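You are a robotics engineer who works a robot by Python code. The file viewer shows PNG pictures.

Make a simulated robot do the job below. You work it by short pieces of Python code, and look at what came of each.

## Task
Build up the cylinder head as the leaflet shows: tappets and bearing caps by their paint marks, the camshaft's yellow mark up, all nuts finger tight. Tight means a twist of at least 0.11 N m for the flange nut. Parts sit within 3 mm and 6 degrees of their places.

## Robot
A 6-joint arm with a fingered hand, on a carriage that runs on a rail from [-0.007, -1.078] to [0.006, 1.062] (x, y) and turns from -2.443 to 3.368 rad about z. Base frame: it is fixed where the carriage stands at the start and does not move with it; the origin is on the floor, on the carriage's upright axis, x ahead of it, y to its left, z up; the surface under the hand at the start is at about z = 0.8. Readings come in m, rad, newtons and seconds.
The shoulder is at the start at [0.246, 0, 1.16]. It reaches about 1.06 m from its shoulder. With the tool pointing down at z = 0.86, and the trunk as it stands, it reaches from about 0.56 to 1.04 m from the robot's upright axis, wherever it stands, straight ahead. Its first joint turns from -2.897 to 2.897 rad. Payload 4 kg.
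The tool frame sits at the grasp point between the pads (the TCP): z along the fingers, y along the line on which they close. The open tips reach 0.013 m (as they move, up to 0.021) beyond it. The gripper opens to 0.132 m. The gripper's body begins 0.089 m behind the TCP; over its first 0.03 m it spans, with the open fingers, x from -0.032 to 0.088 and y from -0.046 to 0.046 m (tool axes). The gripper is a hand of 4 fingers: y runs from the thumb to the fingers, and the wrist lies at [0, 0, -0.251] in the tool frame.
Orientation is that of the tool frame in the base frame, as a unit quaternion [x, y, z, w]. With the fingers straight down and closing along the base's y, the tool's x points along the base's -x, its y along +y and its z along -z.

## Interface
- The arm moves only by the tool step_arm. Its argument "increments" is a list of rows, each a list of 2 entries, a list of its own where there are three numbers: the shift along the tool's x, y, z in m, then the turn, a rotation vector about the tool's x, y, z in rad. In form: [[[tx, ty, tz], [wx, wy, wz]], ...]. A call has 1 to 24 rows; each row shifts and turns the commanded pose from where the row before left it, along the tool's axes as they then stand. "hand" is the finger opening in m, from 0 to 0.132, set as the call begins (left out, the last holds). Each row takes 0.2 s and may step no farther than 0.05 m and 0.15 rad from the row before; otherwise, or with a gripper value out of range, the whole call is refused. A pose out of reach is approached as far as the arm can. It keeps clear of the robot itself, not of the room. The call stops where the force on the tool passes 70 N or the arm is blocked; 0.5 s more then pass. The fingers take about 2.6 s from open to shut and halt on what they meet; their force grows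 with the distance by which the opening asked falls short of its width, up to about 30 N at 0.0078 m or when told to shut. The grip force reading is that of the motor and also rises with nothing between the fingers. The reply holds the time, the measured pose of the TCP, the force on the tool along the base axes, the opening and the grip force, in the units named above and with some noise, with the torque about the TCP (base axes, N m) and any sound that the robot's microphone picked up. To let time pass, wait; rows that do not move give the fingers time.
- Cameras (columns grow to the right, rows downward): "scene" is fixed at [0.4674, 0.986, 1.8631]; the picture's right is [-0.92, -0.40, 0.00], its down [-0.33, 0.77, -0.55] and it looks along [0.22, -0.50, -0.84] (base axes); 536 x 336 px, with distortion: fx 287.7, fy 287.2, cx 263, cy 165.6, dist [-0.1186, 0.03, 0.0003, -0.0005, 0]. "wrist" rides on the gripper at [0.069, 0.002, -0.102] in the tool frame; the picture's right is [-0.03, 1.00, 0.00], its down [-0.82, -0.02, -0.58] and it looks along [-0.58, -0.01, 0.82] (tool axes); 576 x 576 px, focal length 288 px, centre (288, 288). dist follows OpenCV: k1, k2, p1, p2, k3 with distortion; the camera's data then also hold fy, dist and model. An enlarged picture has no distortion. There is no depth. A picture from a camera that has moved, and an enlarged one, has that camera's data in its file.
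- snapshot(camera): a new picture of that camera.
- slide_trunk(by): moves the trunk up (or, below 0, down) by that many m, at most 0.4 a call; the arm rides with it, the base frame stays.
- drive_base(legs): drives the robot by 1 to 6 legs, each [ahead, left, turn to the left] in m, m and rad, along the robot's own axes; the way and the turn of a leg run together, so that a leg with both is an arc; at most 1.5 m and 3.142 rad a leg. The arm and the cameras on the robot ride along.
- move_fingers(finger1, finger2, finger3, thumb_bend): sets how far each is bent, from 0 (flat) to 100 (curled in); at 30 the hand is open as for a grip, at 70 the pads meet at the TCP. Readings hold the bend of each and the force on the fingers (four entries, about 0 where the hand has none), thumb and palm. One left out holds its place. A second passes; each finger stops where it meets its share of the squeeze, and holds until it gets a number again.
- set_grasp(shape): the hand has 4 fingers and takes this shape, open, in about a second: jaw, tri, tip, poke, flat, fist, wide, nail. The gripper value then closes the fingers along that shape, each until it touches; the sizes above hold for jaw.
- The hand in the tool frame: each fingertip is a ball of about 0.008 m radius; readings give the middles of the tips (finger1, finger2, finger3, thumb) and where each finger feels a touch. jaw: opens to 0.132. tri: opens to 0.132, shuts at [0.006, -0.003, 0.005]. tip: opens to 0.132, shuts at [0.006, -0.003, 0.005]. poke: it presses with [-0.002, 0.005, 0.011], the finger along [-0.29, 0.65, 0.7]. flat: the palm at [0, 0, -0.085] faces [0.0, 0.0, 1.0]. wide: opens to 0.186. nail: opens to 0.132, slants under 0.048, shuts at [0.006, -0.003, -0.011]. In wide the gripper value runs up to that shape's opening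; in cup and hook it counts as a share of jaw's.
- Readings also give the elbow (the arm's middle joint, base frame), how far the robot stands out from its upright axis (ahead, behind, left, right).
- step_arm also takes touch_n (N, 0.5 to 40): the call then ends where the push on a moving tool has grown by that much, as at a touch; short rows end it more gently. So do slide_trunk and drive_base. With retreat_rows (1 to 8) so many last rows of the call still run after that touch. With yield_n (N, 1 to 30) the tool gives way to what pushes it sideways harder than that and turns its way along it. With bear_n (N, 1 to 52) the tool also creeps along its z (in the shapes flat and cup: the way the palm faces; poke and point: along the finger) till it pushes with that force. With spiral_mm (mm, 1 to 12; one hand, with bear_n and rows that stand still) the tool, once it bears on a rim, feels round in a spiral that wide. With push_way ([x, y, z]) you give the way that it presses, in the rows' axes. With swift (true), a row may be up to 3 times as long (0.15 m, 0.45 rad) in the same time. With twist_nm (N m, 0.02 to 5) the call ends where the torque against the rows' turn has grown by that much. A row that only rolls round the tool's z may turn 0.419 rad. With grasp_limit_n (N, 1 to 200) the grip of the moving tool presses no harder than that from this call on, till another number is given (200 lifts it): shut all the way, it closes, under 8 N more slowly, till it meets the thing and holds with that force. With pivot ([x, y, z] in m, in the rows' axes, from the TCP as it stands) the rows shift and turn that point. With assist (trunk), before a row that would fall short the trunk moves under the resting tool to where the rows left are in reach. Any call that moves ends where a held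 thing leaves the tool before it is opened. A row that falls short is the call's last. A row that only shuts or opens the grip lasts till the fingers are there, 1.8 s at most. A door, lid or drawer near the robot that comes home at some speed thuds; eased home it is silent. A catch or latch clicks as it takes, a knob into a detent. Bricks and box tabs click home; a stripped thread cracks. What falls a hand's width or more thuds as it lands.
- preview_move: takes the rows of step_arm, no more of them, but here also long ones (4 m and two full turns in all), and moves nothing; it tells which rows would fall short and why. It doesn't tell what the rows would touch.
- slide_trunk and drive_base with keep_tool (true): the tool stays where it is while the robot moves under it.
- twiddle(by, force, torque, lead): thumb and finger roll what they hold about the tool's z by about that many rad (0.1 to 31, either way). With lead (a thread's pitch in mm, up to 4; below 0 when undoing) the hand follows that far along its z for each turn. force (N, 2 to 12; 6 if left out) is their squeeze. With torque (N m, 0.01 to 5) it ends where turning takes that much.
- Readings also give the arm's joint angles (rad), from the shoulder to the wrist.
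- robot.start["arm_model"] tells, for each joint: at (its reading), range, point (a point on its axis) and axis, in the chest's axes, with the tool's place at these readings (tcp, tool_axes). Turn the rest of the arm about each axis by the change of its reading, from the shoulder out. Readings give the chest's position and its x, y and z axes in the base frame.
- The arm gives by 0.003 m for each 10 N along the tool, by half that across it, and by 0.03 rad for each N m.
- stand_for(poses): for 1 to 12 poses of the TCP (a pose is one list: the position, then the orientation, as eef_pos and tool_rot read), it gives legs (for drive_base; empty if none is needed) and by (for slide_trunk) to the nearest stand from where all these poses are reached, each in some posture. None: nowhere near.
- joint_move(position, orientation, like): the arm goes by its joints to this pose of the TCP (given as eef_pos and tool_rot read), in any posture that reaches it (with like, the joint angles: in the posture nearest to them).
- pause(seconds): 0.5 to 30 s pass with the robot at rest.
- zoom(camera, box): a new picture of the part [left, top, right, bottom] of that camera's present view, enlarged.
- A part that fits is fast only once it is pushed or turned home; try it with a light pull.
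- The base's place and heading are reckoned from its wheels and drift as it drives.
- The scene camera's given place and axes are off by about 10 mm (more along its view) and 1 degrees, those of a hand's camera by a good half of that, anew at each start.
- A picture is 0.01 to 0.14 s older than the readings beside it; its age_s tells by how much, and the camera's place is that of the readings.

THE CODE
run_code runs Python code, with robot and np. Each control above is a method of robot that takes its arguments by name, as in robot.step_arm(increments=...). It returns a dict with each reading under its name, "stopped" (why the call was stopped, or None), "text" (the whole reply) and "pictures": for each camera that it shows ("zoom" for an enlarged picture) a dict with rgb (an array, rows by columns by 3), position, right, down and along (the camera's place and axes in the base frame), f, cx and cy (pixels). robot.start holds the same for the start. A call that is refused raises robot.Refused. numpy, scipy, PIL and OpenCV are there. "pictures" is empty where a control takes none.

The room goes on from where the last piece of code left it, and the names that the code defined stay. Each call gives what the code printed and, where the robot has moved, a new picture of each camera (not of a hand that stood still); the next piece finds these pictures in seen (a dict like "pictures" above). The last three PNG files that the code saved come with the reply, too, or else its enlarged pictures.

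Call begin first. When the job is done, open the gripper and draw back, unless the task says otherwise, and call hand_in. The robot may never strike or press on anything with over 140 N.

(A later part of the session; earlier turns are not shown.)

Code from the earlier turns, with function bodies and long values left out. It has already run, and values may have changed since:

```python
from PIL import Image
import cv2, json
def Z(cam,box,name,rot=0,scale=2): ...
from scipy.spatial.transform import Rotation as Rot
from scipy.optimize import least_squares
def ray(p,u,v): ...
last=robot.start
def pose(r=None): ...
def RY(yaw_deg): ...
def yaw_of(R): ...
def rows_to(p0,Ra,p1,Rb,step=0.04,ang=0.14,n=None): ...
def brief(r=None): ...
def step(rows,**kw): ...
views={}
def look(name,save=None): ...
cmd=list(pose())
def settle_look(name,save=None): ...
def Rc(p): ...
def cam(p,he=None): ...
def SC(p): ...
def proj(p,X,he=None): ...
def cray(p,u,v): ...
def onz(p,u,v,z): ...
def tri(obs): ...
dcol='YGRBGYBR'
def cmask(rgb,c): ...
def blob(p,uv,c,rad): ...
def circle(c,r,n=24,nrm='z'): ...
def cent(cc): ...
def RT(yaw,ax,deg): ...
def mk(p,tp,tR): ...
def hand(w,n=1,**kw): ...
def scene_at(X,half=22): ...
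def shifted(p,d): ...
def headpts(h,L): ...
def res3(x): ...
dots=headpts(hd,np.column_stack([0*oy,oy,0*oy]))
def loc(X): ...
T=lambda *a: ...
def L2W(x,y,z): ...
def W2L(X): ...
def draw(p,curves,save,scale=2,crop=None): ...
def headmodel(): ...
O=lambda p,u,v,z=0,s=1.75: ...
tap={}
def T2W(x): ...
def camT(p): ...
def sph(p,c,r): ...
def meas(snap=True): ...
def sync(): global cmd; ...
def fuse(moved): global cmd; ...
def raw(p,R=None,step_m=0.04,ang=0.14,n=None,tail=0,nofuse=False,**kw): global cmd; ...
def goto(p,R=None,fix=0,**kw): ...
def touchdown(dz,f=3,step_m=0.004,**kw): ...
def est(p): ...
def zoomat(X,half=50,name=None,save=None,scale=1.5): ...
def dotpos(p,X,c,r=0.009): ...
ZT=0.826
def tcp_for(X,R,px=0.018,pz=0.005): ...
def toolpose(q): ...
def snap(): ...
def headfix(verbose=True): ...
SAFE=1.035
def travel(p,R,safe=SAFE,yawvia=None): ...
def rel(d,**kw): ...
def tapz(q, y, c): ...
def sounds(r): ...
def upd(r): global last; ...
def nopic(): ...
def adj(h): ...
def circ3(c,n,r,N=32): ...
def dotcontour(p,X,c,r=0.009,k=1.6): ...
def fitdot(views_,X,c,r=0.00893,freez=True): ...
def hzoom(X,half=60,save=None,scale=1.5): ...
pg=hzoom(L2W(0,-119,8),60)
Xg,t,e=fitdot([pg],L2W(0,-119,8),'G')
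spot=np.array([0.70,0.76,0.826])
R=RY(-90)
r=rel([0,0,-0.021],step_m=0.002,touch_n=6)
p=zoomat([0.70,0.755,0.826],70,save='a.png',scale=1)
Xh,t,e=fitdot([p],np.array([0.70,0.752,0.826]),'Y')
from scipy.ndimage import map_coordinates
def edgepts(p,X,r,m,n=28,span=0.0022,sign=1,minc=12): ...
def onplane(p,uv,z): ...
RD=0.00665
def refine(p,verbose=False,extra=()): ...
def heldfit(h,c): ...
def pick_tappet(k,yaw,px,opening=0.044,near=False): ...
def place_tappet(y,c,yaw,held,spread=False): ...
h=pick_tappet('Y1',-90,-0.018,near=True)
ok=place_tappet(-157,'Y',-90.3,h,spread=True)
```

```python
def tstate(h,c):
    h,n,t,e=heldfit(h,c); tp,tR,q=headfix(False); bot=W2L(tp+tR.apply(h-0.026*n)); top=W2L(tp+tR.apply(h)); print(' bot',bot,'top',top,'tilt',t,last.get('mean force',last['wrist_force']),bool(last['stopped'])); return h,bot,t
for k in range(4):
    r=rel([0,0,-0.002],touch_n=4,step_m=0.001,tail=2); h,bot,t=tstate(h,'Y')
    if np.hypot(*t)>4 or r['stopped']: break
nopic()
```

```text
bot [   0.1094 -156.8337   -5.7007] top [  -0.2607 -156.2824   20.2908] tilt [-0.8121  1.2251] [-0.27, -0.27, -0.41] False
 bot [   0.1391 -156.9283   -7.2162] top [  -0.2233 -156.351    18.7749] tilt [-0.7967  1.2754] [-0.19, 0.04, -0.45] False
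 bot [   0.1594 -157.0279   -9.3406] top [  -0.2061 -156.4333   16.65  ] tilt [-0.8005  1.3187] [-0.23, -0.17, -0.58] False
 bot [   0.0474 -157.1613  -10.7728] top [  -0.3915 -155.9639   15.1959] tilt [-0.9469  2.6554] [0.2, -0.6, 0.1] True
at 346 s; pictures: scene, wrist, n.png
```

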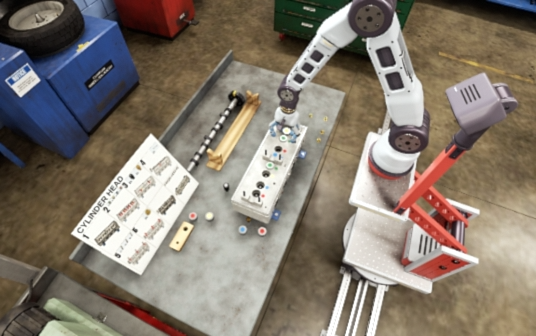

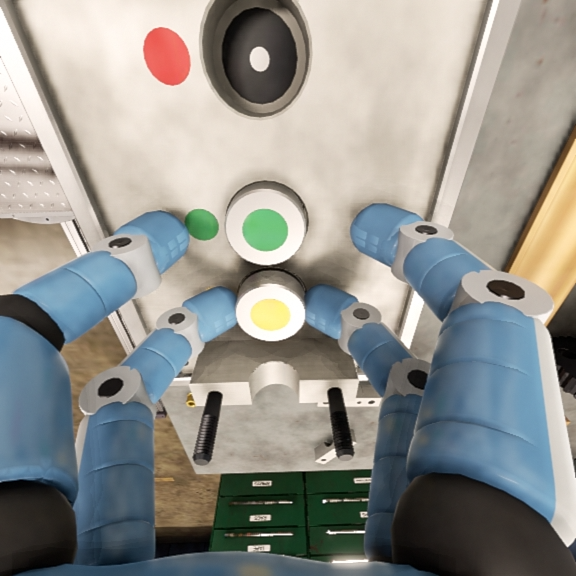

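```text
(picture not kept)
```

```python
def seated(y,c):
    X=L2W(0,y,8); p=hzoom(X,55); X,t,e=fitdot([p],X,c); print(' seated',y,W2L(X),t,e); return abs(W2L(X)[2]-8)<1.5
hand(0.048); hand(0.048,2); goto(cmd[0]+[0,0,0.035],step_m=0.015)
ok=seated(-157,'Y') and seated(-119,'G')
def place_tappet(y,c,yaw,held,spread=False):
    global hh
    bore=L2W(0,y,0); R=RY(yaw)
    if spread:
        kw=dict(finger1=50,thumb_bend=52) if held[0]<0 else dict(finger2=52,finger3=52)
        r=upd(robot.move_fingers(**kw)); r=upd(robot.move_fingers(**kw)); print(r['finger forces'],r['fingertips'])
    travel(bore+[0,0,0.026+0.065]-R.apply(held),R)
    r=goto(bore+[0,0,0.026+0.012]-R.apply(held),R,step_m=0.02,touch_n=6)
    if r['stopped']: return False
    goto(bore+[0,0,0.026+0.004]-R.apply(held),R)
    held,n,t,e=heldfit(held,c); print(' held',held,t,e); hh=held
    if np.hypot(*t)>3: return False
    bt=held-0.026*n
    for k in range(6):
        tp,tR,q=headfix(k==0); bot=tp+tR.apply(bt); e=bore-bot; print(' bottom',W2L(bot))
        if np.hypot(*e[:2])<0.0004: break
        rel([e[0]*.6,e[1]*.6,0],tail=1)
    z=-e[2]*1000
    for k in range(4):
        r=rel([0,0,(-10.5-z)/1000],touch_n=3.5,step_m=0.0015)
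        held,bot,t=tstate(held,c); hh=held; z0=z; z=bot[2]
        if np.hypot(*t)>4: return False
        if z<-9 or z>z0-0.5: break
    if z>-6.5: return False
    hand(0.048); hand(0.048,2)
    goto(cmd[0]+[0,0,0.035],step_m=0.015)
    return seated(y,c)
if ok:
    h=pick_tappet('R2',-90,0.018,0.042)
    if h is not None: print(place_tappet(157,'R',-90.3,h))
nopic()
```

```text
seated -157 [  -0.2391 -157.421     7.2377] [0.0212 0.1754] 0.015820789345959835
 seated -119 [  -0.5256 -119.112     7.2238] [0.0869 0.5368] 0.014026067739374256
R2 at [0.8827 0.6909 0.826 ] 0.008977358106020922
[20.0, 0.0, 0.0, 0.0, 19.8, 0.0] [[0.0181, 0.0161, 0.004], None, None, [0.0191, -0.0154, 0.005]]
held [ 0.0182  0.0007 -0.0017] [0.1607 0.4268] 0.014822227736959624 [19.9, 0.0, 0.0, 0.0, 19.8, 0.0]
 held [ 0.0184  0.0009 -0.0018] [0.3667 0.5642] 0.015427178572896902
dots [(4, 26), (5, 15), (6, 28)] [ 0.4134  0.2503  0.0768 -0.0635 -0.2097 -0.0665] 0.2661245821223679
 bottom [  0.2944 157.1453   4.1051]
 bot [  0.3083 156.5725  -9.607 ] top [  0.1736 156.872   16.3909] tilt [-0.2746  0.6859] [0.3, -0.1, -0.7] True
 seated 157 [ -0.0029 157.1409   8.1252] [-0.0332  0.2142] 0.01697944569435558
True
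at 379 s; pictures: scene, wrist, n.png
```

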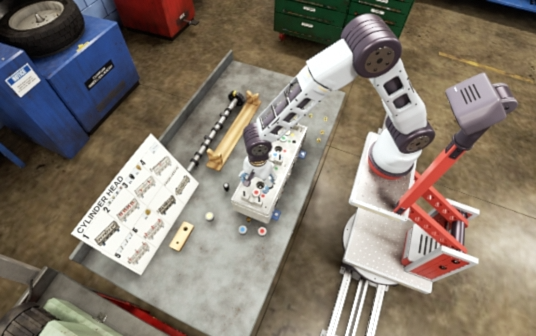

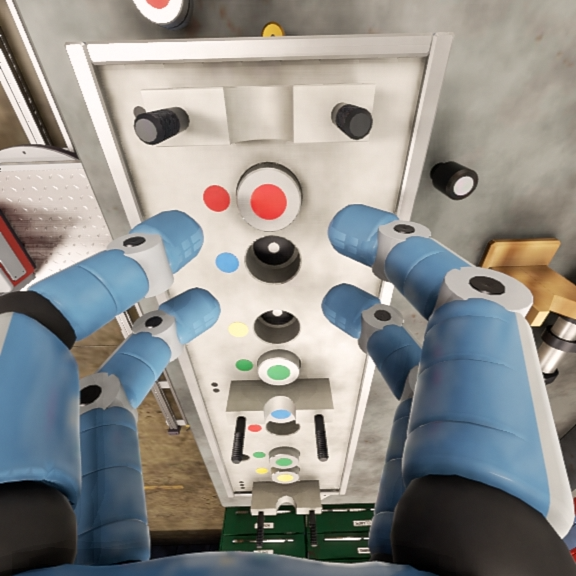

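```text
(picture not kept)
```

```python
h=pick_tappet('Y2',-90,-0.018,0.044); ok=False
if h is not None: ok=place_tappet(65,'Y',-90.3,h); print(ok)
if ok:
    h=pick_tappet('B1',-100,-0.018,0.042)
    if h is not None: ok=place_tappet(119,'B',-90.3,h,spread=True); print(ok)
nopic()
```

```text
Y2 at [0.8235 0.6647 0.826 ] 0.008959448636769314
[0.0, 16.9, 17.0, 0.0, 0.1, 0.0] [None, [-0.019, 0.0166, 0.0039], [-0.018, -0.016, 0.0045], None]
held [-0.0187  0.0003 -0.0014] [-0.2486  0.0555] 0.01574548740468511 [0.1, 16.9, 16.9, 0.0, 0.1, 0.0]
 held [-0.0187  0.0004 -0.0014] [-0.1109  0.191 ] 0.01573574748679966
dots [(1, 21), (4, 19), (6, 28), (7, 28)] [-0.036   0.0462  0.0977 -1.4186  0.0214 -0.071 ] 0.1838246919780072
 bottom [-0.069  64.9667  3.9077]
 bot [-0.0964 64.8302 -9.7506] top [-0.1539 64.8957 16.2493] tilt [-0.1363  0.0838] [0.6, 0.7, -0.2] False
 seated 65 [-0.2619 64.8236  7.6166] [0.1087 0.2329] 0.016681882404122605
True
B1 at [0.6802 0.6624 0.826 ] 0.008960280480321978
[0.0, 16.5, 16.5, 0.0, 0.0, 0.1] [None, [-0.0173, 0.0166, 0.0036], [-0.0194, -0.0161, 0.0041], None]
held [-0.018   0.0006 -0.0016] [0.3871 0.1519] 0.02107226623673342 [0.0, 16.6, 16.5, 0.1, 0.0, 0.0]
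[0.0, 7.8, 7.9, 0.1, 0.1, 0.0] [[0.0175, 0.0402, 0.0048], [-0.0178, 0.0211, 0.0044], [-0.0177, -0.0211, 0.0042], [0.0181, -0.0384, 0.0055]]
 held [-0.0182  0.001  -0.0011] [0.0298 0.5682] 0.020680090579491734
dots [(4, 27), (5, 28), (6, 22), (7, 28)] [ 0.3164  0.1438  0.0472  0.4939 -0.0568  1.9368] 0.21191227611443697
 bottom [  0.9961 118.5877   3.3081]
 bottom [  1.1849 118.6473   3.2018]
 bottom [ -0.2371 119.1598   3.0374]
 bot [  0.0353 119.1673 -10.2873] top [  0.0263 119.4342  15.7113] tilt [-0.0029  0.6304] [0.4, -0.6, 0.2] False
 seated 119 [  0.2355 118.539    7.9189] [0.0479 0.1211] 0.018238379299191834
True
at 458 s; pictures: scene, wrist, n.png
```

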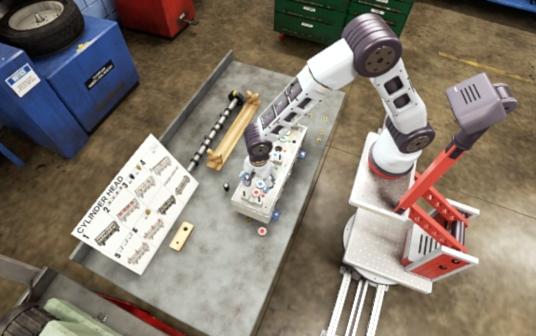

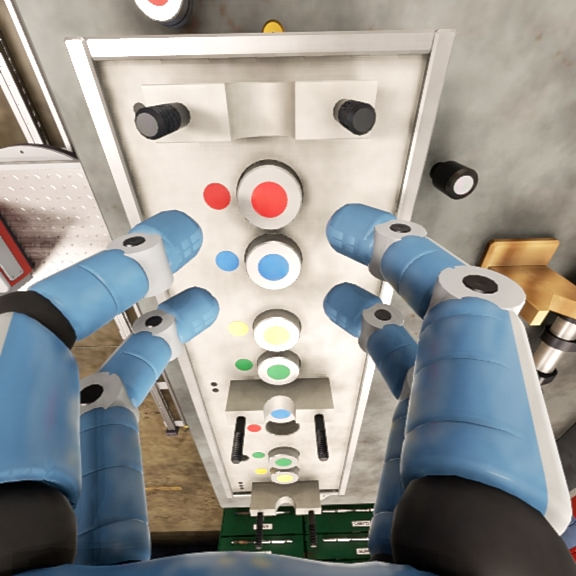

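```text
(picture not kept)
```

```python
h=pick_tappet('R1',-90,-0.018,0.042)
if h is not None: ok=place_tappet(-65,'R',-90.3,h,spread=True); print(ok)
nopic()
```

```text
R1 at [0.6093 0.6399 0.826 ] 0.008977052129578757
[0.0, 16.6, 16.6, 0.0, 0.0, 0.1] [None, [-0.0193, 0.016, 0.0033], [-0.0178, -0.0161, 0.0039], None]
held [-0.018   0.0002 -0.0015] [-0.0204  0.4696] 0.017612808823520044 [0.1, 16.6, 16.6, 0.0, 0.0, 0.1]
[0.0, 7.7, 7.8, 0.1, 0.0, 0.1] [[0.0188, 0.0411, 0.0051], [-0.0178, 0.0211, 0.0046], [-0.0184, -0.0212, 0.0051], [0.0178, -0.0382, 0.0052]]
 held [-0.0185 -0.0001 -0.0002] [-0.7631  0.4867] 0.017073011226104953
dots [(0, 25), (1, 28), (2, 20), (3, 28), (4, 28)] [ 1.3253 -0.0663 -0.4899 -1.3031 -0.4932 -1.2042] 0.26550670992053305
 bottom [  1.6687 -65.9124   2.5811]
 bottom [  0.3515 -65.5052   2.0611]
 bottom [  0.2841 -65.5443   2.0778]
 bottom [ -0.0491 -64.5936   1.9055]
 bottom [ -0.1078 -64.6039   1.8712]
 bottom [ -0.0641 -64.59     1.9362]
 bot [ -0.1055 -64.928   -3.6784] top [ -0.6511 -64.6793  22.3147] tilt [-1.1847  0.504 ] [1.4, -0.3, -1.0] True
 bot [  0.1381 -64.9519 -10.3118] top [ -0.375  -64.6901  15.6818] tilt [-1.115   0.5246] [0.0, -0.1, -1.6] False
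 seated -65 [ -0.5238 -65.6622   7.1474] [-0.0315  0.2219] 0.01625114103156394
True
at 501 s; pictures: scene, wrist, n.png
```

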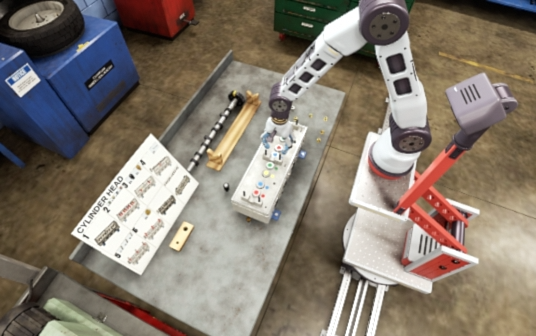

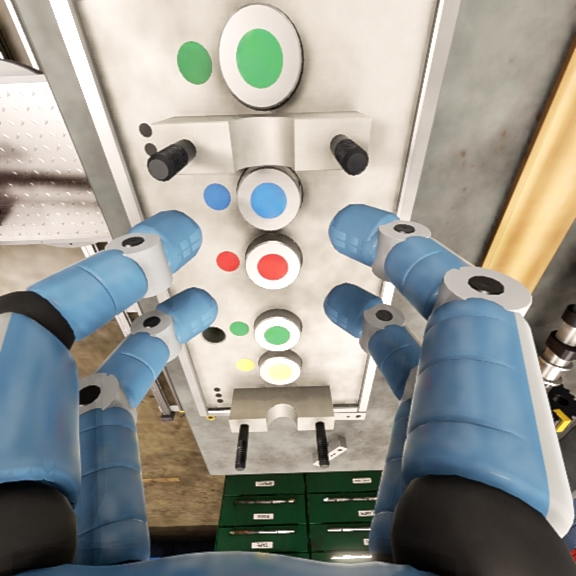

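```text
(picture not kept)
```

```python
hand(0.132)
travel([0.86,0.68,1.04],RY(0)); upd(robot.pause(seconds=0.5))
p=snap(); views['lf']=p
Image.fromarray(p['rgb']).resize((864,864)).save('a.png')
```

```text
at 506 s; pictures: scene, wrist, a.png
```

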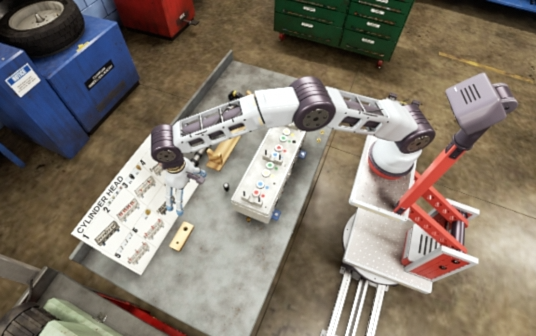

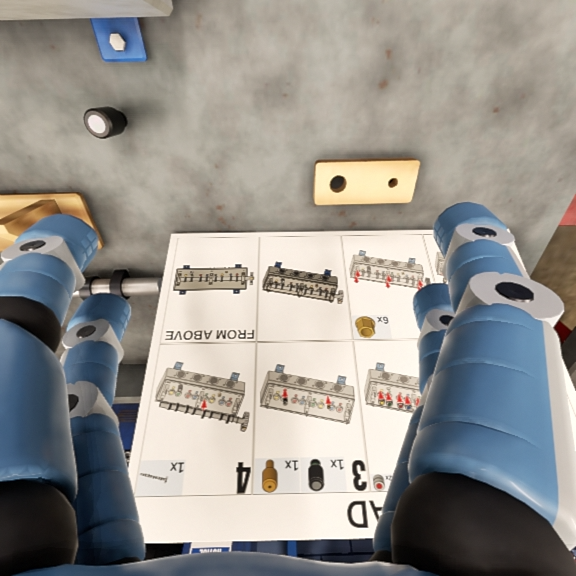

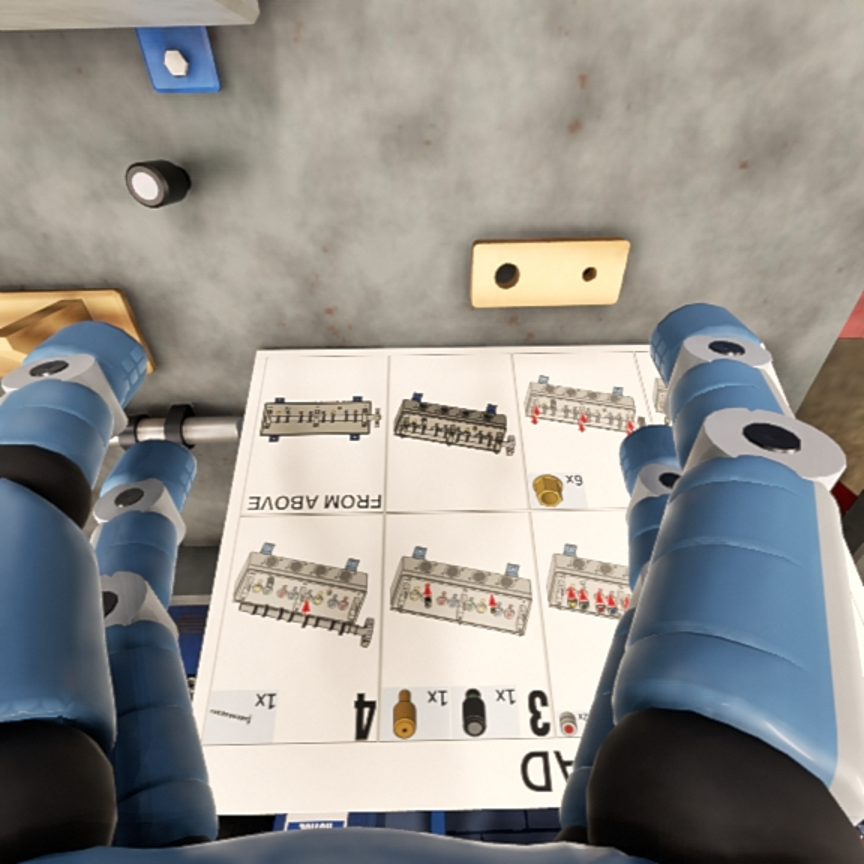

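```python
def ZW(box,name,s=1100,rot=180):
    p=robot.zoom(camera='wrist',box=box)['pictures']['zoom']; im=Image.fromarray(p['rgb']).rotate(rot).resize((s,s),Image.LANCZOS); return im
im=ZW([165,230,261,326],'a'); im.crop((0,300,1100,800)).save('a.png')
im=ZW([255,235,351,331],'a'); im.crop((0,250,1100,800)).save('b.png')
goto([0.87,0.86,1.04],RY(0)); upd(robot.pause(seconds=0.5))
Image.fromarray(snap()['rgb']).save('c.png')
```

```text
>> ['out of reach, approached as far as the arm can: row 2 (row 2: the arm is stretched; short by 0.013 m and 0.0 rad)']
at 508 s; pictures: scene, wrist, a.png, b.png, c.png
```

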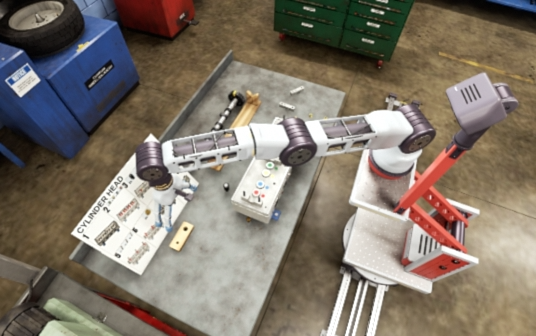

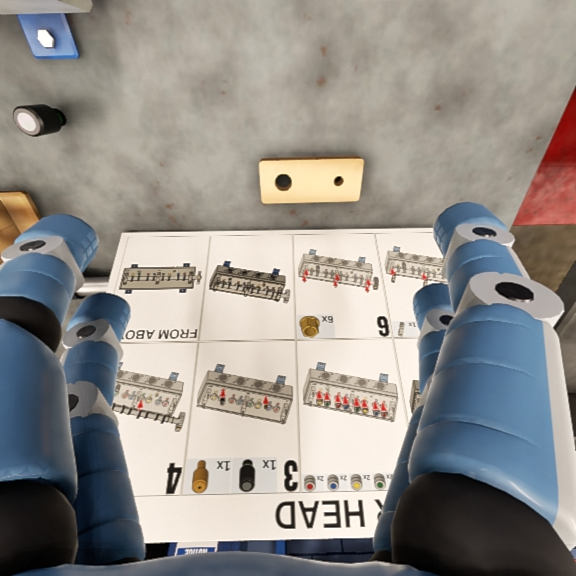

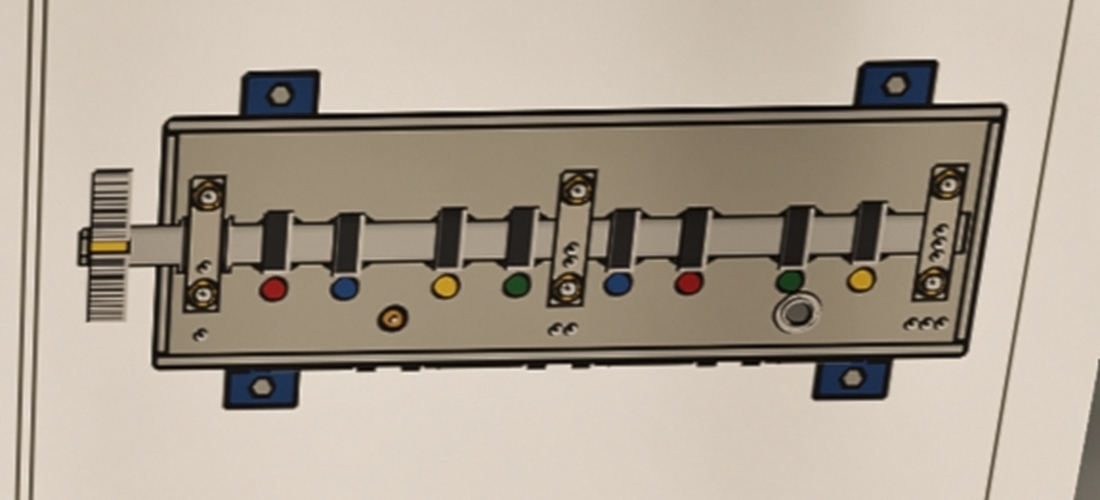

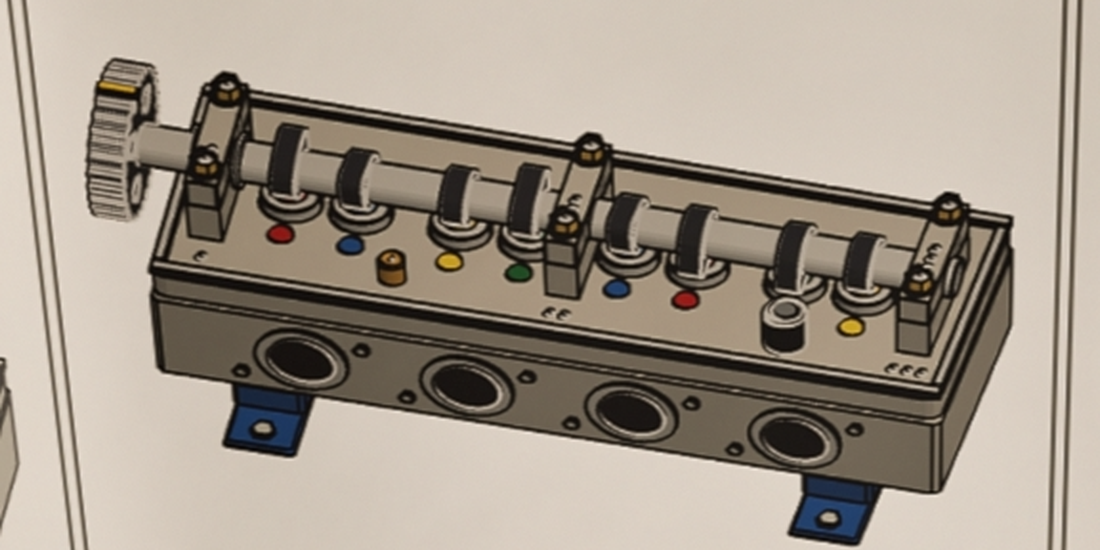

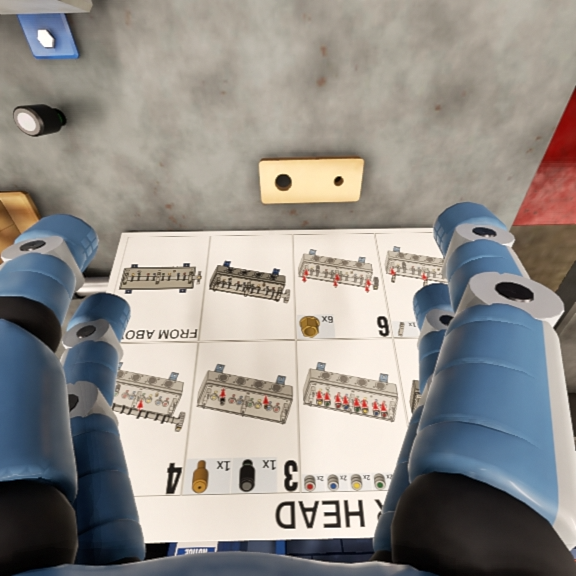

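```python
sync(); goto([0.82,0.66,1.04],RY(-45)); hand(0.05)
def cmask(rgb,c):
    a=rgb.astype(float);r,g,b=a[...,0],a[...,1],a[...,2]
    if c=='W': return (r+g+b)/3
    if c=='K': return 255-(r+g+b)/3
    return {'R':r-(g+b)/2,'G':g-(r+b)/2,'B':b-r,'Y':(r+g)/2-b}[c]
black=np.array([0.8214,0.5211,0.839])
goto([0.835,0.60,1.0],RY(-90)); goto([0.835,0.60,0.90],RY(-90),fix=1); pa=zoomat(black-[0,0,0.018],48,save='a.png',scale=1.25)
goto([0.822,0.505,0.90],RY(-90),fix=1); pb=zoomat(black-[0,0,0.01],48,save='b.png',scale=1.25)
```

```text
at 516 s; pictures: scene, wrist, a.png, b.png
```

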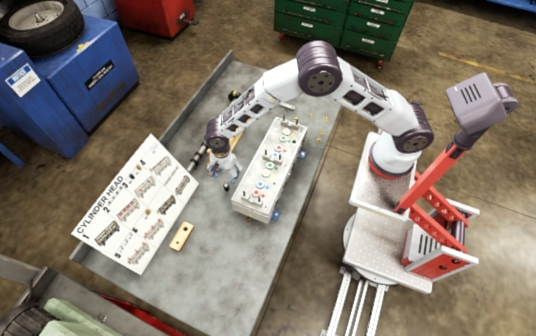

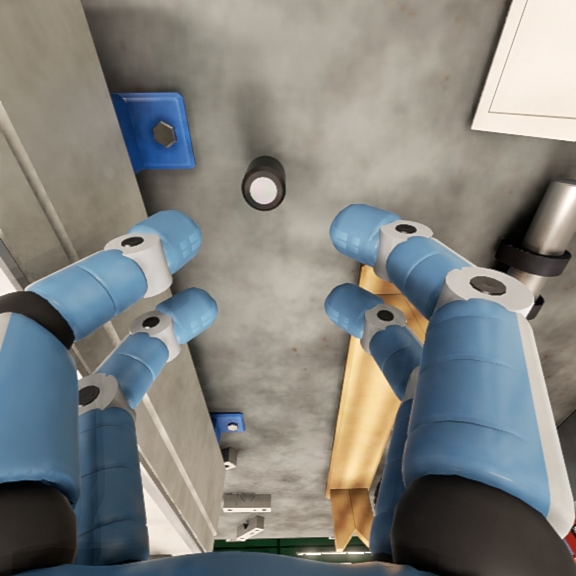

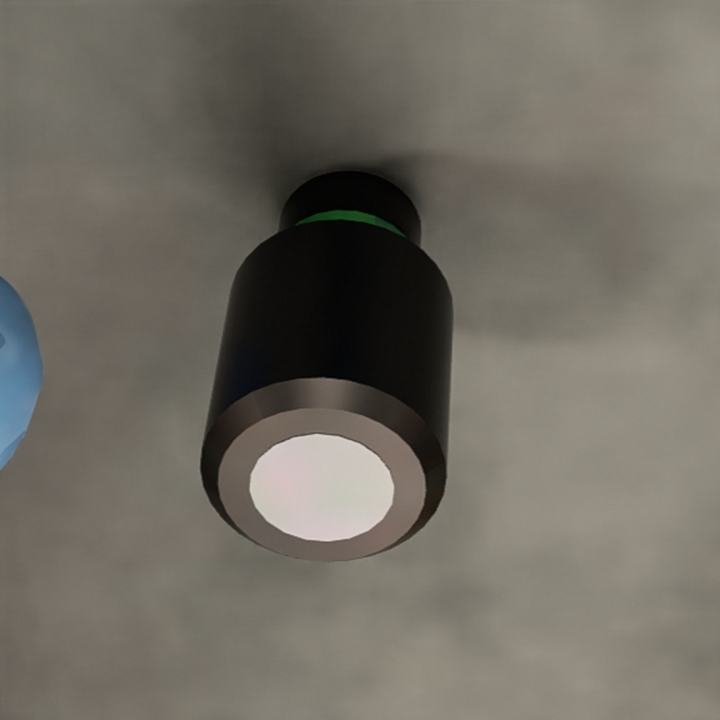

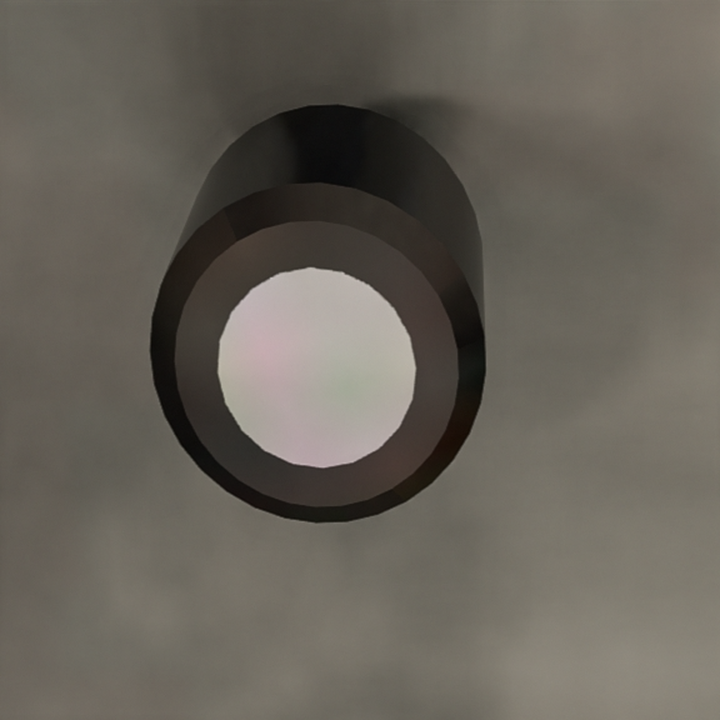

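```python
s_=1.25
black=tri([(pa,322/s_,487/s_),(pb,317/s_,367/s_)]);print(black)
def radius_at(p,u,v,c,z): return np.linalg.norm(onz(p,u/s_,v/s_,z)[:2]-c[:2])*1000
print('disc',radius_at(pb,218,367,black,black[2]),radius_at(pb,416,367,black,black[2]))
print('body',radius_at(pb,150,345,black,black[2]-.002),radius_at(pb,486,360,black,black[2]-.002))
def zat(p,u,v,c,r):
    zs=np.arange(0.79,0.86,0.0001); e=[abs(radius_at(p,u,v,c,z)-r)+(1000 if (onz(p,u/s_,v/s_,z)-c)[:2]@(p['position']-c)[:2]<0 else 0) for z in zs]; return zs[np.argmin(e)]
print('shoulder',zat(pa,345,221,black,11),zat(pb,332,104,black,11),'stem w',radius_at(pa,280,226,black,0.801),radius_at(pa,421,230,black,0.801),'bottom',zat(pa,350,171,black,7.8),'oring',zat(pa,348,211,black,8))
```

```text
[0.8194 0.5255 0.8452]
disc 7.061485686047768 6.7189057032742765
body 11.969868566904916 11.623280180937352
shoulder 0.8169999999999971 0.8138999999999974 stem w 8.031430135263342 8.089317310409243 bottom 0.8032999999999986 oring 0.8110999999999977
at 516 s; pictures: none, as the robot has not moved
```

```python
goto([0.83,0.53,0.94],RY(-90)); goto([0.84,0.53,0.94],RY(-180),fix=1); pc=zoomat(black-[0,0,0.015],48)
goto([0.84,0.56,0.94],RY(-135),fix=1); pd=zoomat(black-[0,0,0.015],48)
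def dotcontour(p,X,c,r=0.009,k=1.6):
    uv,ar=cent(proj(p,circle(X,r))); rad=np.sqrt(ar)*k; m=cv2.GaussianBlur(cmask(p['rgb'],c),(0,0),0.7)
    x0,x1,y0,y1=int(max(0,uv[0]-rad)),int(min(576,uv[0]+rad)),int(max(0,uv[1]-rad)),int(min(576,uv[1]+rad))
    sub=cv2.resize(m[y0:y1,x0:x1],None,fx=4,fy=4,interpolation=cv2.INTER_LINEAR); mx=np.percentile(sub,95); bg=np.percentile(sub,40)
    if c=='W': bg=max(bg,0.55*mx)
    cs,_=cv2.findContours((sub>(mx+bg)/2).astype(np.uint8),cv2.RETR_EXTERNAL,cv2.CHAIN_APPROX_NONE)
    cc=(uv-[x0,y0])*4; ins=[x for x in cs if cv2.pointPolygonTest(x,(float(cc[0]),float(cc[1])),False)>0]
    c_=max(ins or cs,key=cv2.contourArea)[:,0,:].astype(float); return (c_[::6]+.5)/4+[x0,y0]
def fitdot(views_,X,c,r=0.00893,freer=False,k=1.6):
    cons=[(p,dotcontour(p,X,c,r,k)) for p in views_]
    def rs(x):
        n=np.array([x[3],x[4],1]);n/=np.linalg.norm(n);out=[]
        for p,cc in cons:
            o,R,f=cam(p); d=np.column_stack([(cc[:,0]-p['cx'])/f,(cc[:,1]-p['cy'])/f,np.ones(len(cc))])@R.T
            P=o+d*(((x[:3]-o)@n)/(d@n))[:,None]; out.append((np.linalg.norm(P-x[:3],axis=1)-(x[5] if freer else r))*1000)
        return np.concatenate(out+[[(x[5]-r)]])
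    s=least_squares(rs,np.r_[X,0,0,r],x_scale=[.001]*3+[.05]*2+[.001],loss='soft_l1',f_scale=0.1)
    if freer: print('r',s.x[5])
    return s.x[:3],np.degrees(np.arctan(s.x[3:5])),np.std(s.fun)
X,t,e=fitdot([pa,pb,pc,pd],black,'W',0.007,True,1.0);print(X,t,e)
for p in(pa,pb,pc,pd): print(fitdot([p],X,'W',0.007,k=1.0))
def plugmodel(X,n=np.array([0,0,1.]),H=0.044,hb=0.028,rb=0.012,rs=0.008):
    return [circ3(X,n,0.007),circ3(X-0.002*n,n,rb),circ3(X-hb*n,n,rb),circ3(X-H*n,n,rs)]
ims=[draw(p,plugmodel(X,H=X[2]-0.8),None,1) for p in (pa,pc)]; Image.fromarray(np.hstack(ims)).save('a.png')
```

```text
r 0.006851503429236379
[0.8192 0.5248 0.8447] [0.1308 0.2049] 0.3844100873767995
(array([0.819 , 0.5217, 0.8414]), array([-0.1568,  0.0055]), np.float64(0.02906019123523304))
(array([0.8189, 0.5241, 0.8412]), array([-0.4462,  0.0885]), np.float64(0.02834170329071846))
(array([0.8171, 0.524 , 0.8412]), array([-0.2331, -0.1576]), np.float64(0.03075900277892318))
(array([0.8176, 0.5231, 0.8407]), array([-0.2547,  0.0397]), np.float64(0.028107018446901624))
at 522 s; pictures: scene, wrist, a.png
```

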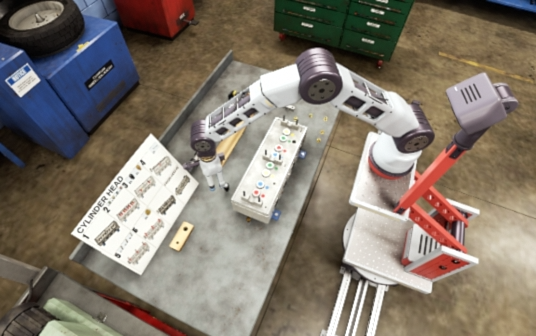

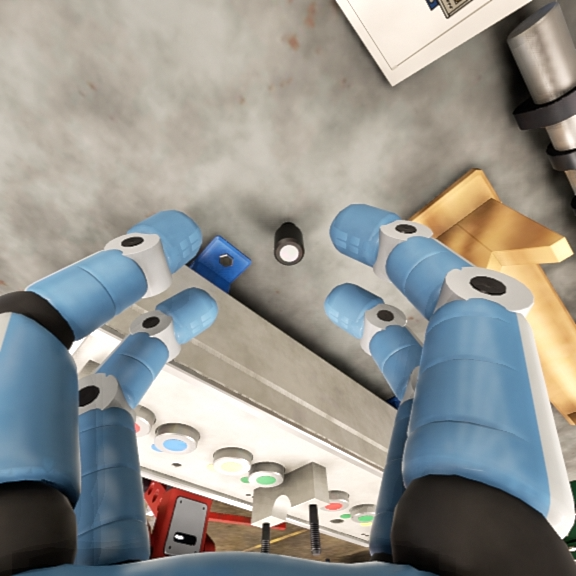

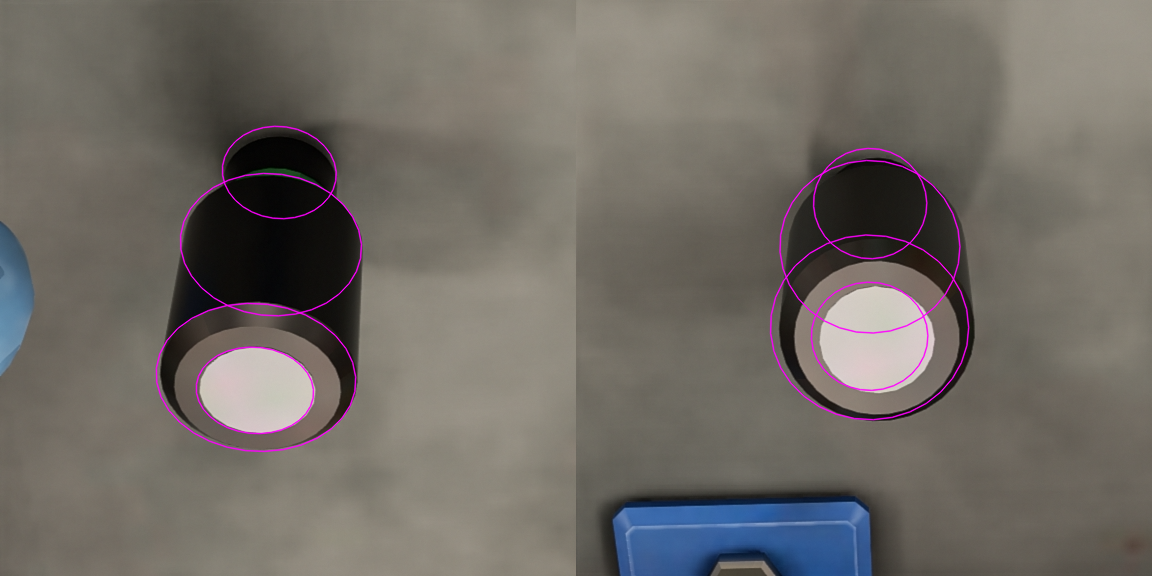

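```python
RB=0.00697
def toolfit(h,c,r,k=1.0,half=48,save=None):
    Xh=T2W(h); p=zoomat(Xh,half,save=save,scale=1); views['tf']=p; Xh,t,e=fitdot([p],Xh,c,r,k=k); n=np.r_[np.tan(np.radians(t)),1]; n/=np.linalg.norm(n)
    return cmd[1].inv().apply(Xh-cmd[0]),cmd[1].inv().apply(n),t,e
def W2T(X): return cmd[1].inv().apply(np.array(X)-cmd[0])
black=np.array([0.8185,0.5240,0.842]); R=RY(-90); hand(0.04)
goto([0.82,0.51,0.94],R); goto(tcp_for(black+[0,0,0.02],R),R,fix=1)
h,n,t,e=toolfit(W2T(black),'W',RB); print(h,t,e,T2W(h))
want=np.array([0.0183,0.0006,-0.003])
r=rel(cmd[1].apply(h-want),step_m=0.004,touch_n=3); brief()
for k in range(3):
    h,n,t,e=toolfit(want,'W',RB); print(h,t,e)
    if np.hypot(*(h-want)[:2])<0.0006: break
    rel(cmd[1].apply(h-want)*0.7,tail=1)
hand(0.03); hand(0.012,grasp_limit_n=5); r=hand(0.012,3); print(r['finger forces'],r.get('touch'))
r=hand(0.008,3,grasp_limit_n=22); print(r['finger forces'],r.get('touch'))
rel([0,0,0.025],step_m=0.008)
h,n,t,e=toolfit(want,'W',RB); print(h,t,e); nopic()
```

```text
[ 0.0181 -0.0001  0.0241] [-0.2443  0.2954] 0.02813352600304345 [0.8187 0.5239 0.8426]
p [0.8186 0.5052 0.8387] yaw -90.2 z [-0.003 -0.003 -1.   ] F [-0.3, 0.1, -0.6] T [-0.04, 0.04, 0.03] w 0.0389 g 0.0 stop None
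[ 0.0177  0.0007 -0.004 ] [-0.2924  0.2267] 0.02752554724937253
[ 0.0176  0.0004 -0.0026] [-0.1818  0.3175] 0.026760807148012343
[ 0.0186  0.0001 -0.0027] [-0.1898  0.205 ] 0.027971319819436163
[4.4, 0.1, 0.0, 0.1, 4.3, 0.0] [[0.0179, 0.0119, 0.0049], None, None, [0.0186, -0.0118, 0.0048]]
[20.6, 0.0, 0.0, 0.1, 20.7, 0.1] [[0.0175, 0.0125, 0.0055], None, None, [0.0184, -0.0128, 0.0046]]
[ 0.0186  0.0002 -0.0031] [-0.5175  0.9728] 0.028300921632110447
at 534 s; pictures: scene, wrist, n.png
```

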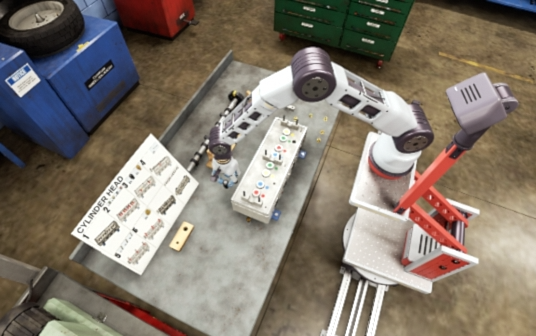

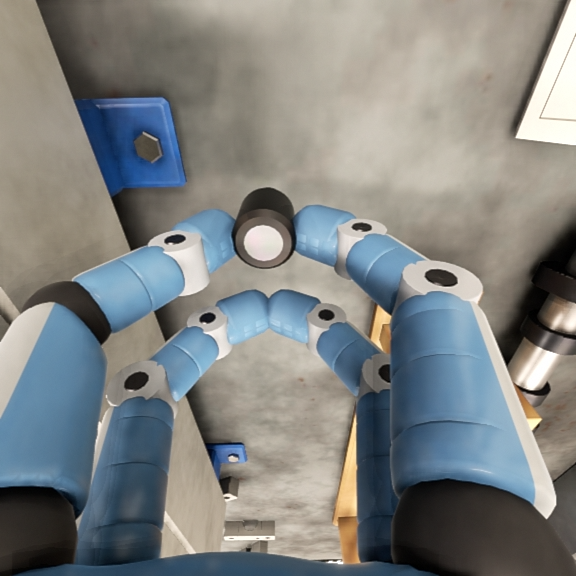

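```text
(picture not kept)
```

```python
def upright(R,n):
    v=R.apply(n); ax=np.cross(v,[0,0,1]); return Rot.from_rotvec(ax)*R
hole=L2W(-46.2,-125,0); R=upright(RY(-180),n); HB=0.042
bt=h-HB*n
travel(hole+[0,0,0.07]-R.apply(bt),R,safe=1.045); goto(hole+[0,0,0.012]-R.apply(bt),R,step_m=0.02,touch_n=6)
goto(hole+[0,0,0.004]-R.apply(bt),R)
h,n,t,e=toolfit(h,'W',RB); bt=h-HB*n; print(h,t)
def align(target,bt,tol=0.0004,N=6):
    for k in range(N):
        tp,tR,q=headfix(k==0); bot=tp+tR.apply(bt); e=target-bot; print(' at',W2L(bot))
        if np.hypot(*e[:2])<tol or k==N-1: break
        rel([e[0]*.6,e[1]*.6,0],tail=1)
    return e,q
e,q=align(hole,bt)
tp,tR=toolpose(q)
draw(q,headmodel()+[(c,(0,255,0)) for c in plugmodel(tp+tR.apply(h),tR.apply(n),0.042)],'a.png',1.5);
```

```text
[ 0.0187  0.0006 -0.0032] [ 0.3337 -0.1739]
dots [(0, 28), (1, 28), (2, 28), (3, 28)] [ 0.9763  0.1147 -0.0549 -0.2706 -0.3572 -1.3946] 0.18551955696510042
 at [ -45.1029 -125.1168    3.8751]
 at [ -45.879  -125.5783    3.826 ]
 at [ -46.3048 -124.5894    3.6303]
 at [ -46.2921 -124.659     3.6697]
at 544 s; pictures: scene, wrist, a.png
```

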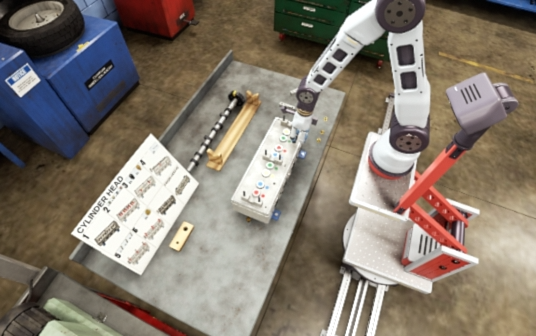

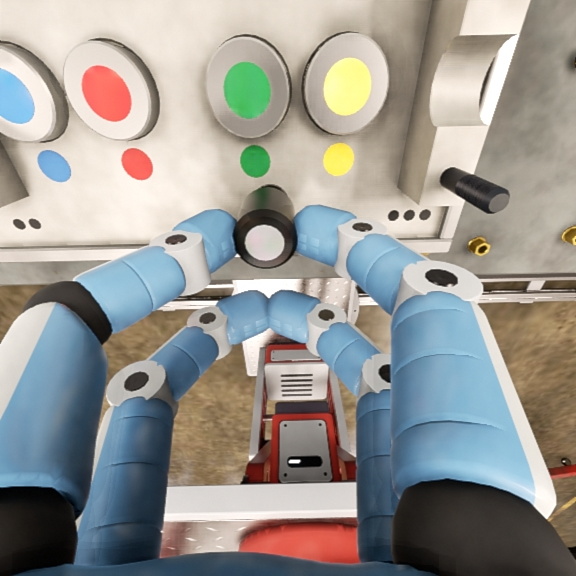

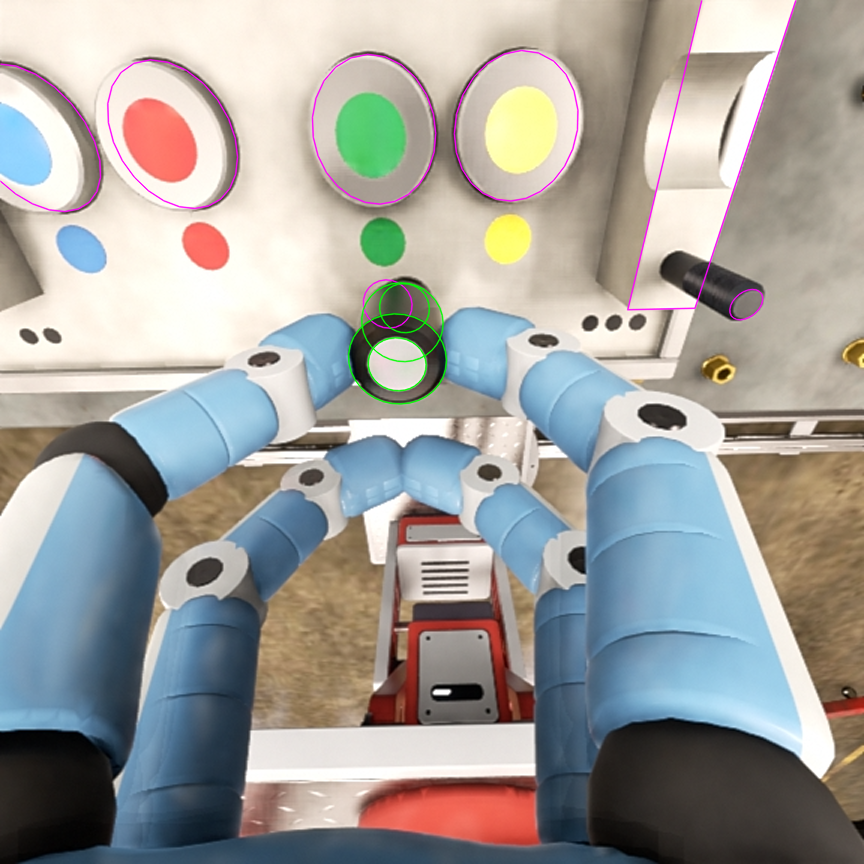

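```python
def pstate(h,c,r,H):
    h,n,t,e=toolfit(h,c,r); tp,tR,q=headfix(False); bot=W2L(tp+tR.apply(h-H*n)); top=W2L(tp+tR.apply(h)); print(' bot',bot,'top',top,'tilt',t,'h',h,last.get('mean force',last['wrist_force']),bool(last['stopped'])); return h,bot,t
for k in range(5):
    r=rel([0,0,-0.004],touch_n=4,step_m=0.001,tail=2); h,bot,t=pstate(h,'W',RB,HB)
    if np.hypot(*t)>4 or r['stopped']: break
nopic()
```

```text
bot [ -46.1057 -125.1244   -0.0551] top [ -45.866  -125.3073   41.9438] tilt [ 0.3436 -0.2556] h [ 0.0187  0.0006 -0.0032] [0.04, -0.05, -0.44] False
 bot [ -46.8862 -125.1693   -3.4756] top [ -45.4436 -126.5237   38.4778] tilt [ 1.9759 -1.8746] h [ 0.019   0.0016 -0.0034] [-0.5, -0.84, 1.04] False
 bot [ -47.0045 -125.0657   -6.8777] top [ -46.1658 -126.664    35.0835] tilt [ 1.135  -2.2017] h [ 0.0189  0.0017 -0.0035] [-0.3, -0.31, 2.96] False
 bot [ -46.9648 -125.1127   -9.4321] top [ -46.1019 -126.5772   32.5335] tilt [ 1.1843 -2.0065] h [ 0.019   0.0016 -0.0035] [-0.8, 0.5, 2.1] True
at 551 s; pictures: scene, wrist, n.png
```

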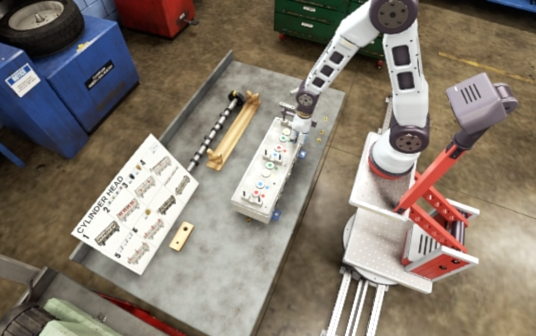

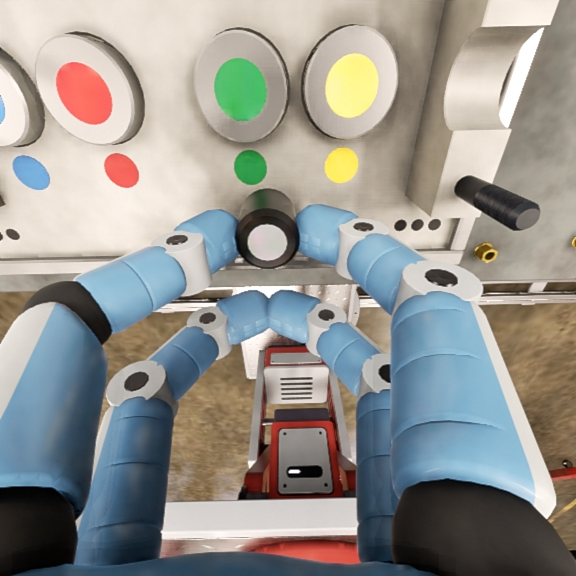

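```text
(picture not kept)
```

```python
rel([-0.0004,0.0012,0],tail=2); h,bot,t=pstate(h,'W',RB,HB)
for k in range(3):
    r=rel([0,0,-0.003],touch_n=10,step_m=0.001,tail=2); h,bot,t=pstate(h,'W',RB,HB)
    if np.hypot(*t)>4 or r['stopped']: break
nopic()
```

```text
bot [ -47.0551 -125.0481   -9.4823] top [ -46.5152 -126.1296   32.5003] tilt [ 0.7449 -1.4981] h [ 0.0189  0.0016 -0.0033] [-0.01, -1.68, 0.41] False
 bot [ -47.0537 -125.0275   -9.4481] top [ -46.5065 -126.0983   32.5347] tilt [ 0.7495 -1.5036] h [ 0.0189  0.0017 -0.0037] [-0.28, -2.02, 5.42] False
 bot [ -47.0924 -125.0176  -10.7268] top [ -45.4555 -125.689    31.2359] tilt [ 2.245 -0.967] h [ 0.0191  0.0016 -0.0042] [-1.18, -2.61, 11.41] False
 bot [ -47.1054 -125.0047  -13.3113] top [ -45.8197 -125.7646   28.6621] tilt [ 1.7638 -1.0641] h [ 0.019   0.0015 -0.0042] [-1.31, -1.3, 9.98] False
at 556 s; pictures: scene, wrist, n.png
```

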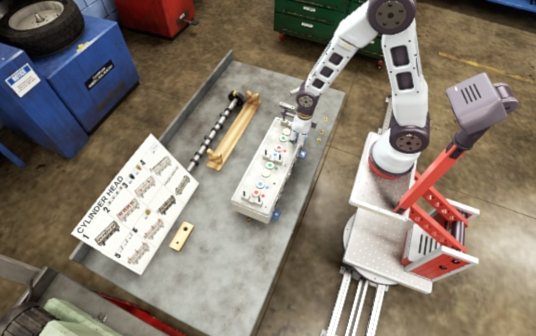

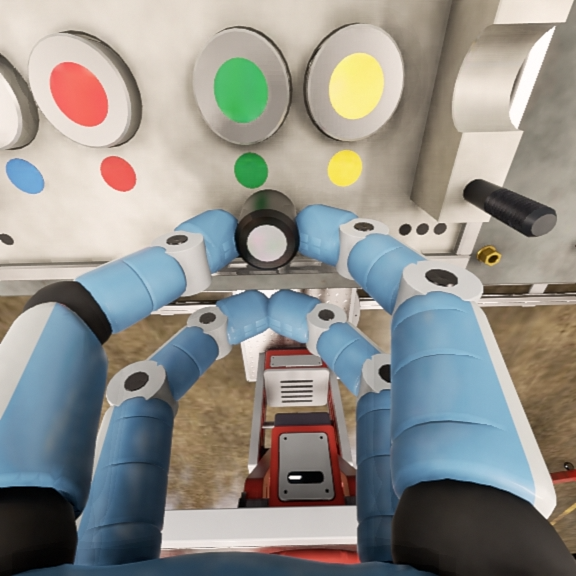

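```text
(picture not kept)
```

```python
for k in range(4):
    z0=bot[2]
    r=rel([-0.0003,0,-0.002],touch_n=10,step_m=0.001,tail=2); h,bot,t=pstate(h,'W',RB,HB)
    if np.hypot(*t)>4 or r['stopped'] or r['mean force'][2]>19: break
nopic()
```

```text
>> ['heard: snap']
 bot [ -47.1318 -124.9619  -14.9668] top [ -46.1672 -125.478    27.019 ] tilt [ 1.3282 -0.7389] h [ 0.0189  0.0014 -0.0043] [-0.98, -0.97, 11.24] False
 bot [ -47.1565 -125.0365  -15.05  ] top [ -46.0736 -125.2243   26.9356] tilt [ 1.4907 -0.2732] h [ 0.0189  0.0012 -0.0047] [-1.65, 0.15, 16.19] False
 bot [ -47.147  -125.0628  -15.0164] top [ -46.0689 -125.0374   26.9697] tilt [1.4871 0.0223] h [ 0.0189  0.0011 -0.0052] [-2.37, -0.73, 19.98] False
at 559 s; pictures: scene, wrist, n.png
```

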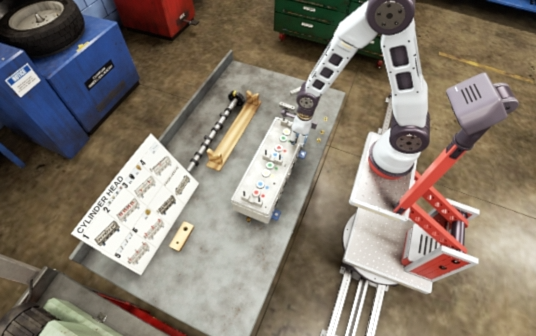

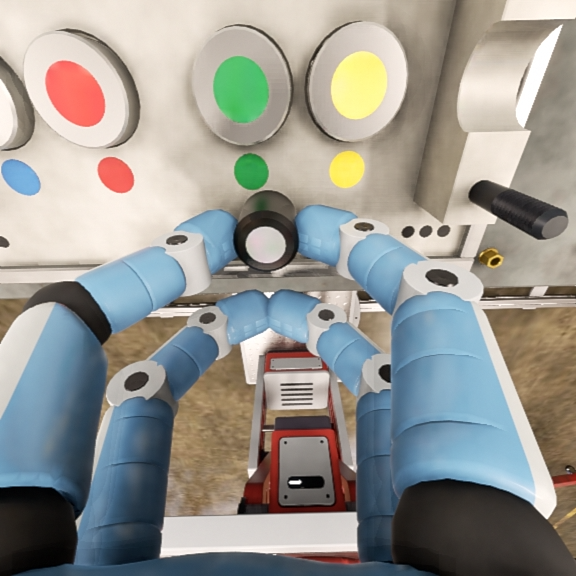

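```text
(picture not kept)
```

```python
r=rel([0,0,0.006],tail=2); print(r['mean force']); hand(0.04); hand(0.04,2); sync()
goto(cmd[0]+[0,0,0.04],step_m=0.015)
p=hzoom(L2W(-46,-125,20),60); print(W2L(fitdot([p],L2W(-46,-125,27),'W',RB,k=1)[0]))
z=scene_at(L2W(-46,-125,10),14)
brass=np.array([0.678,0.617,0.827])
travel([0.68,0.70,0.90],RY(-90)); goto([0.68,0.70,0.88],RY(-90),fix=1); pa=zoomat(brass-[0,0,0.012],48,save='a.png',scale=1.25)
goto([0.68,0.66,0.93],RY(-90),fix=1); pb=zoomat(brass-[0,0,0.012],48,save='b.png',scale=1.25)
goto([0.76,0.68,0.90],RY(-150),fix=1); pc=zoomat(brass-[0,0,0.0],48,save='c.png',scale=1.25)
```

```text
[-0.15, -0.5, 7.22]
[ -46.5013 -124.9295   26.4399]
at 574 s; pictures: scene, wrist, a.png, b.png, c.png
```

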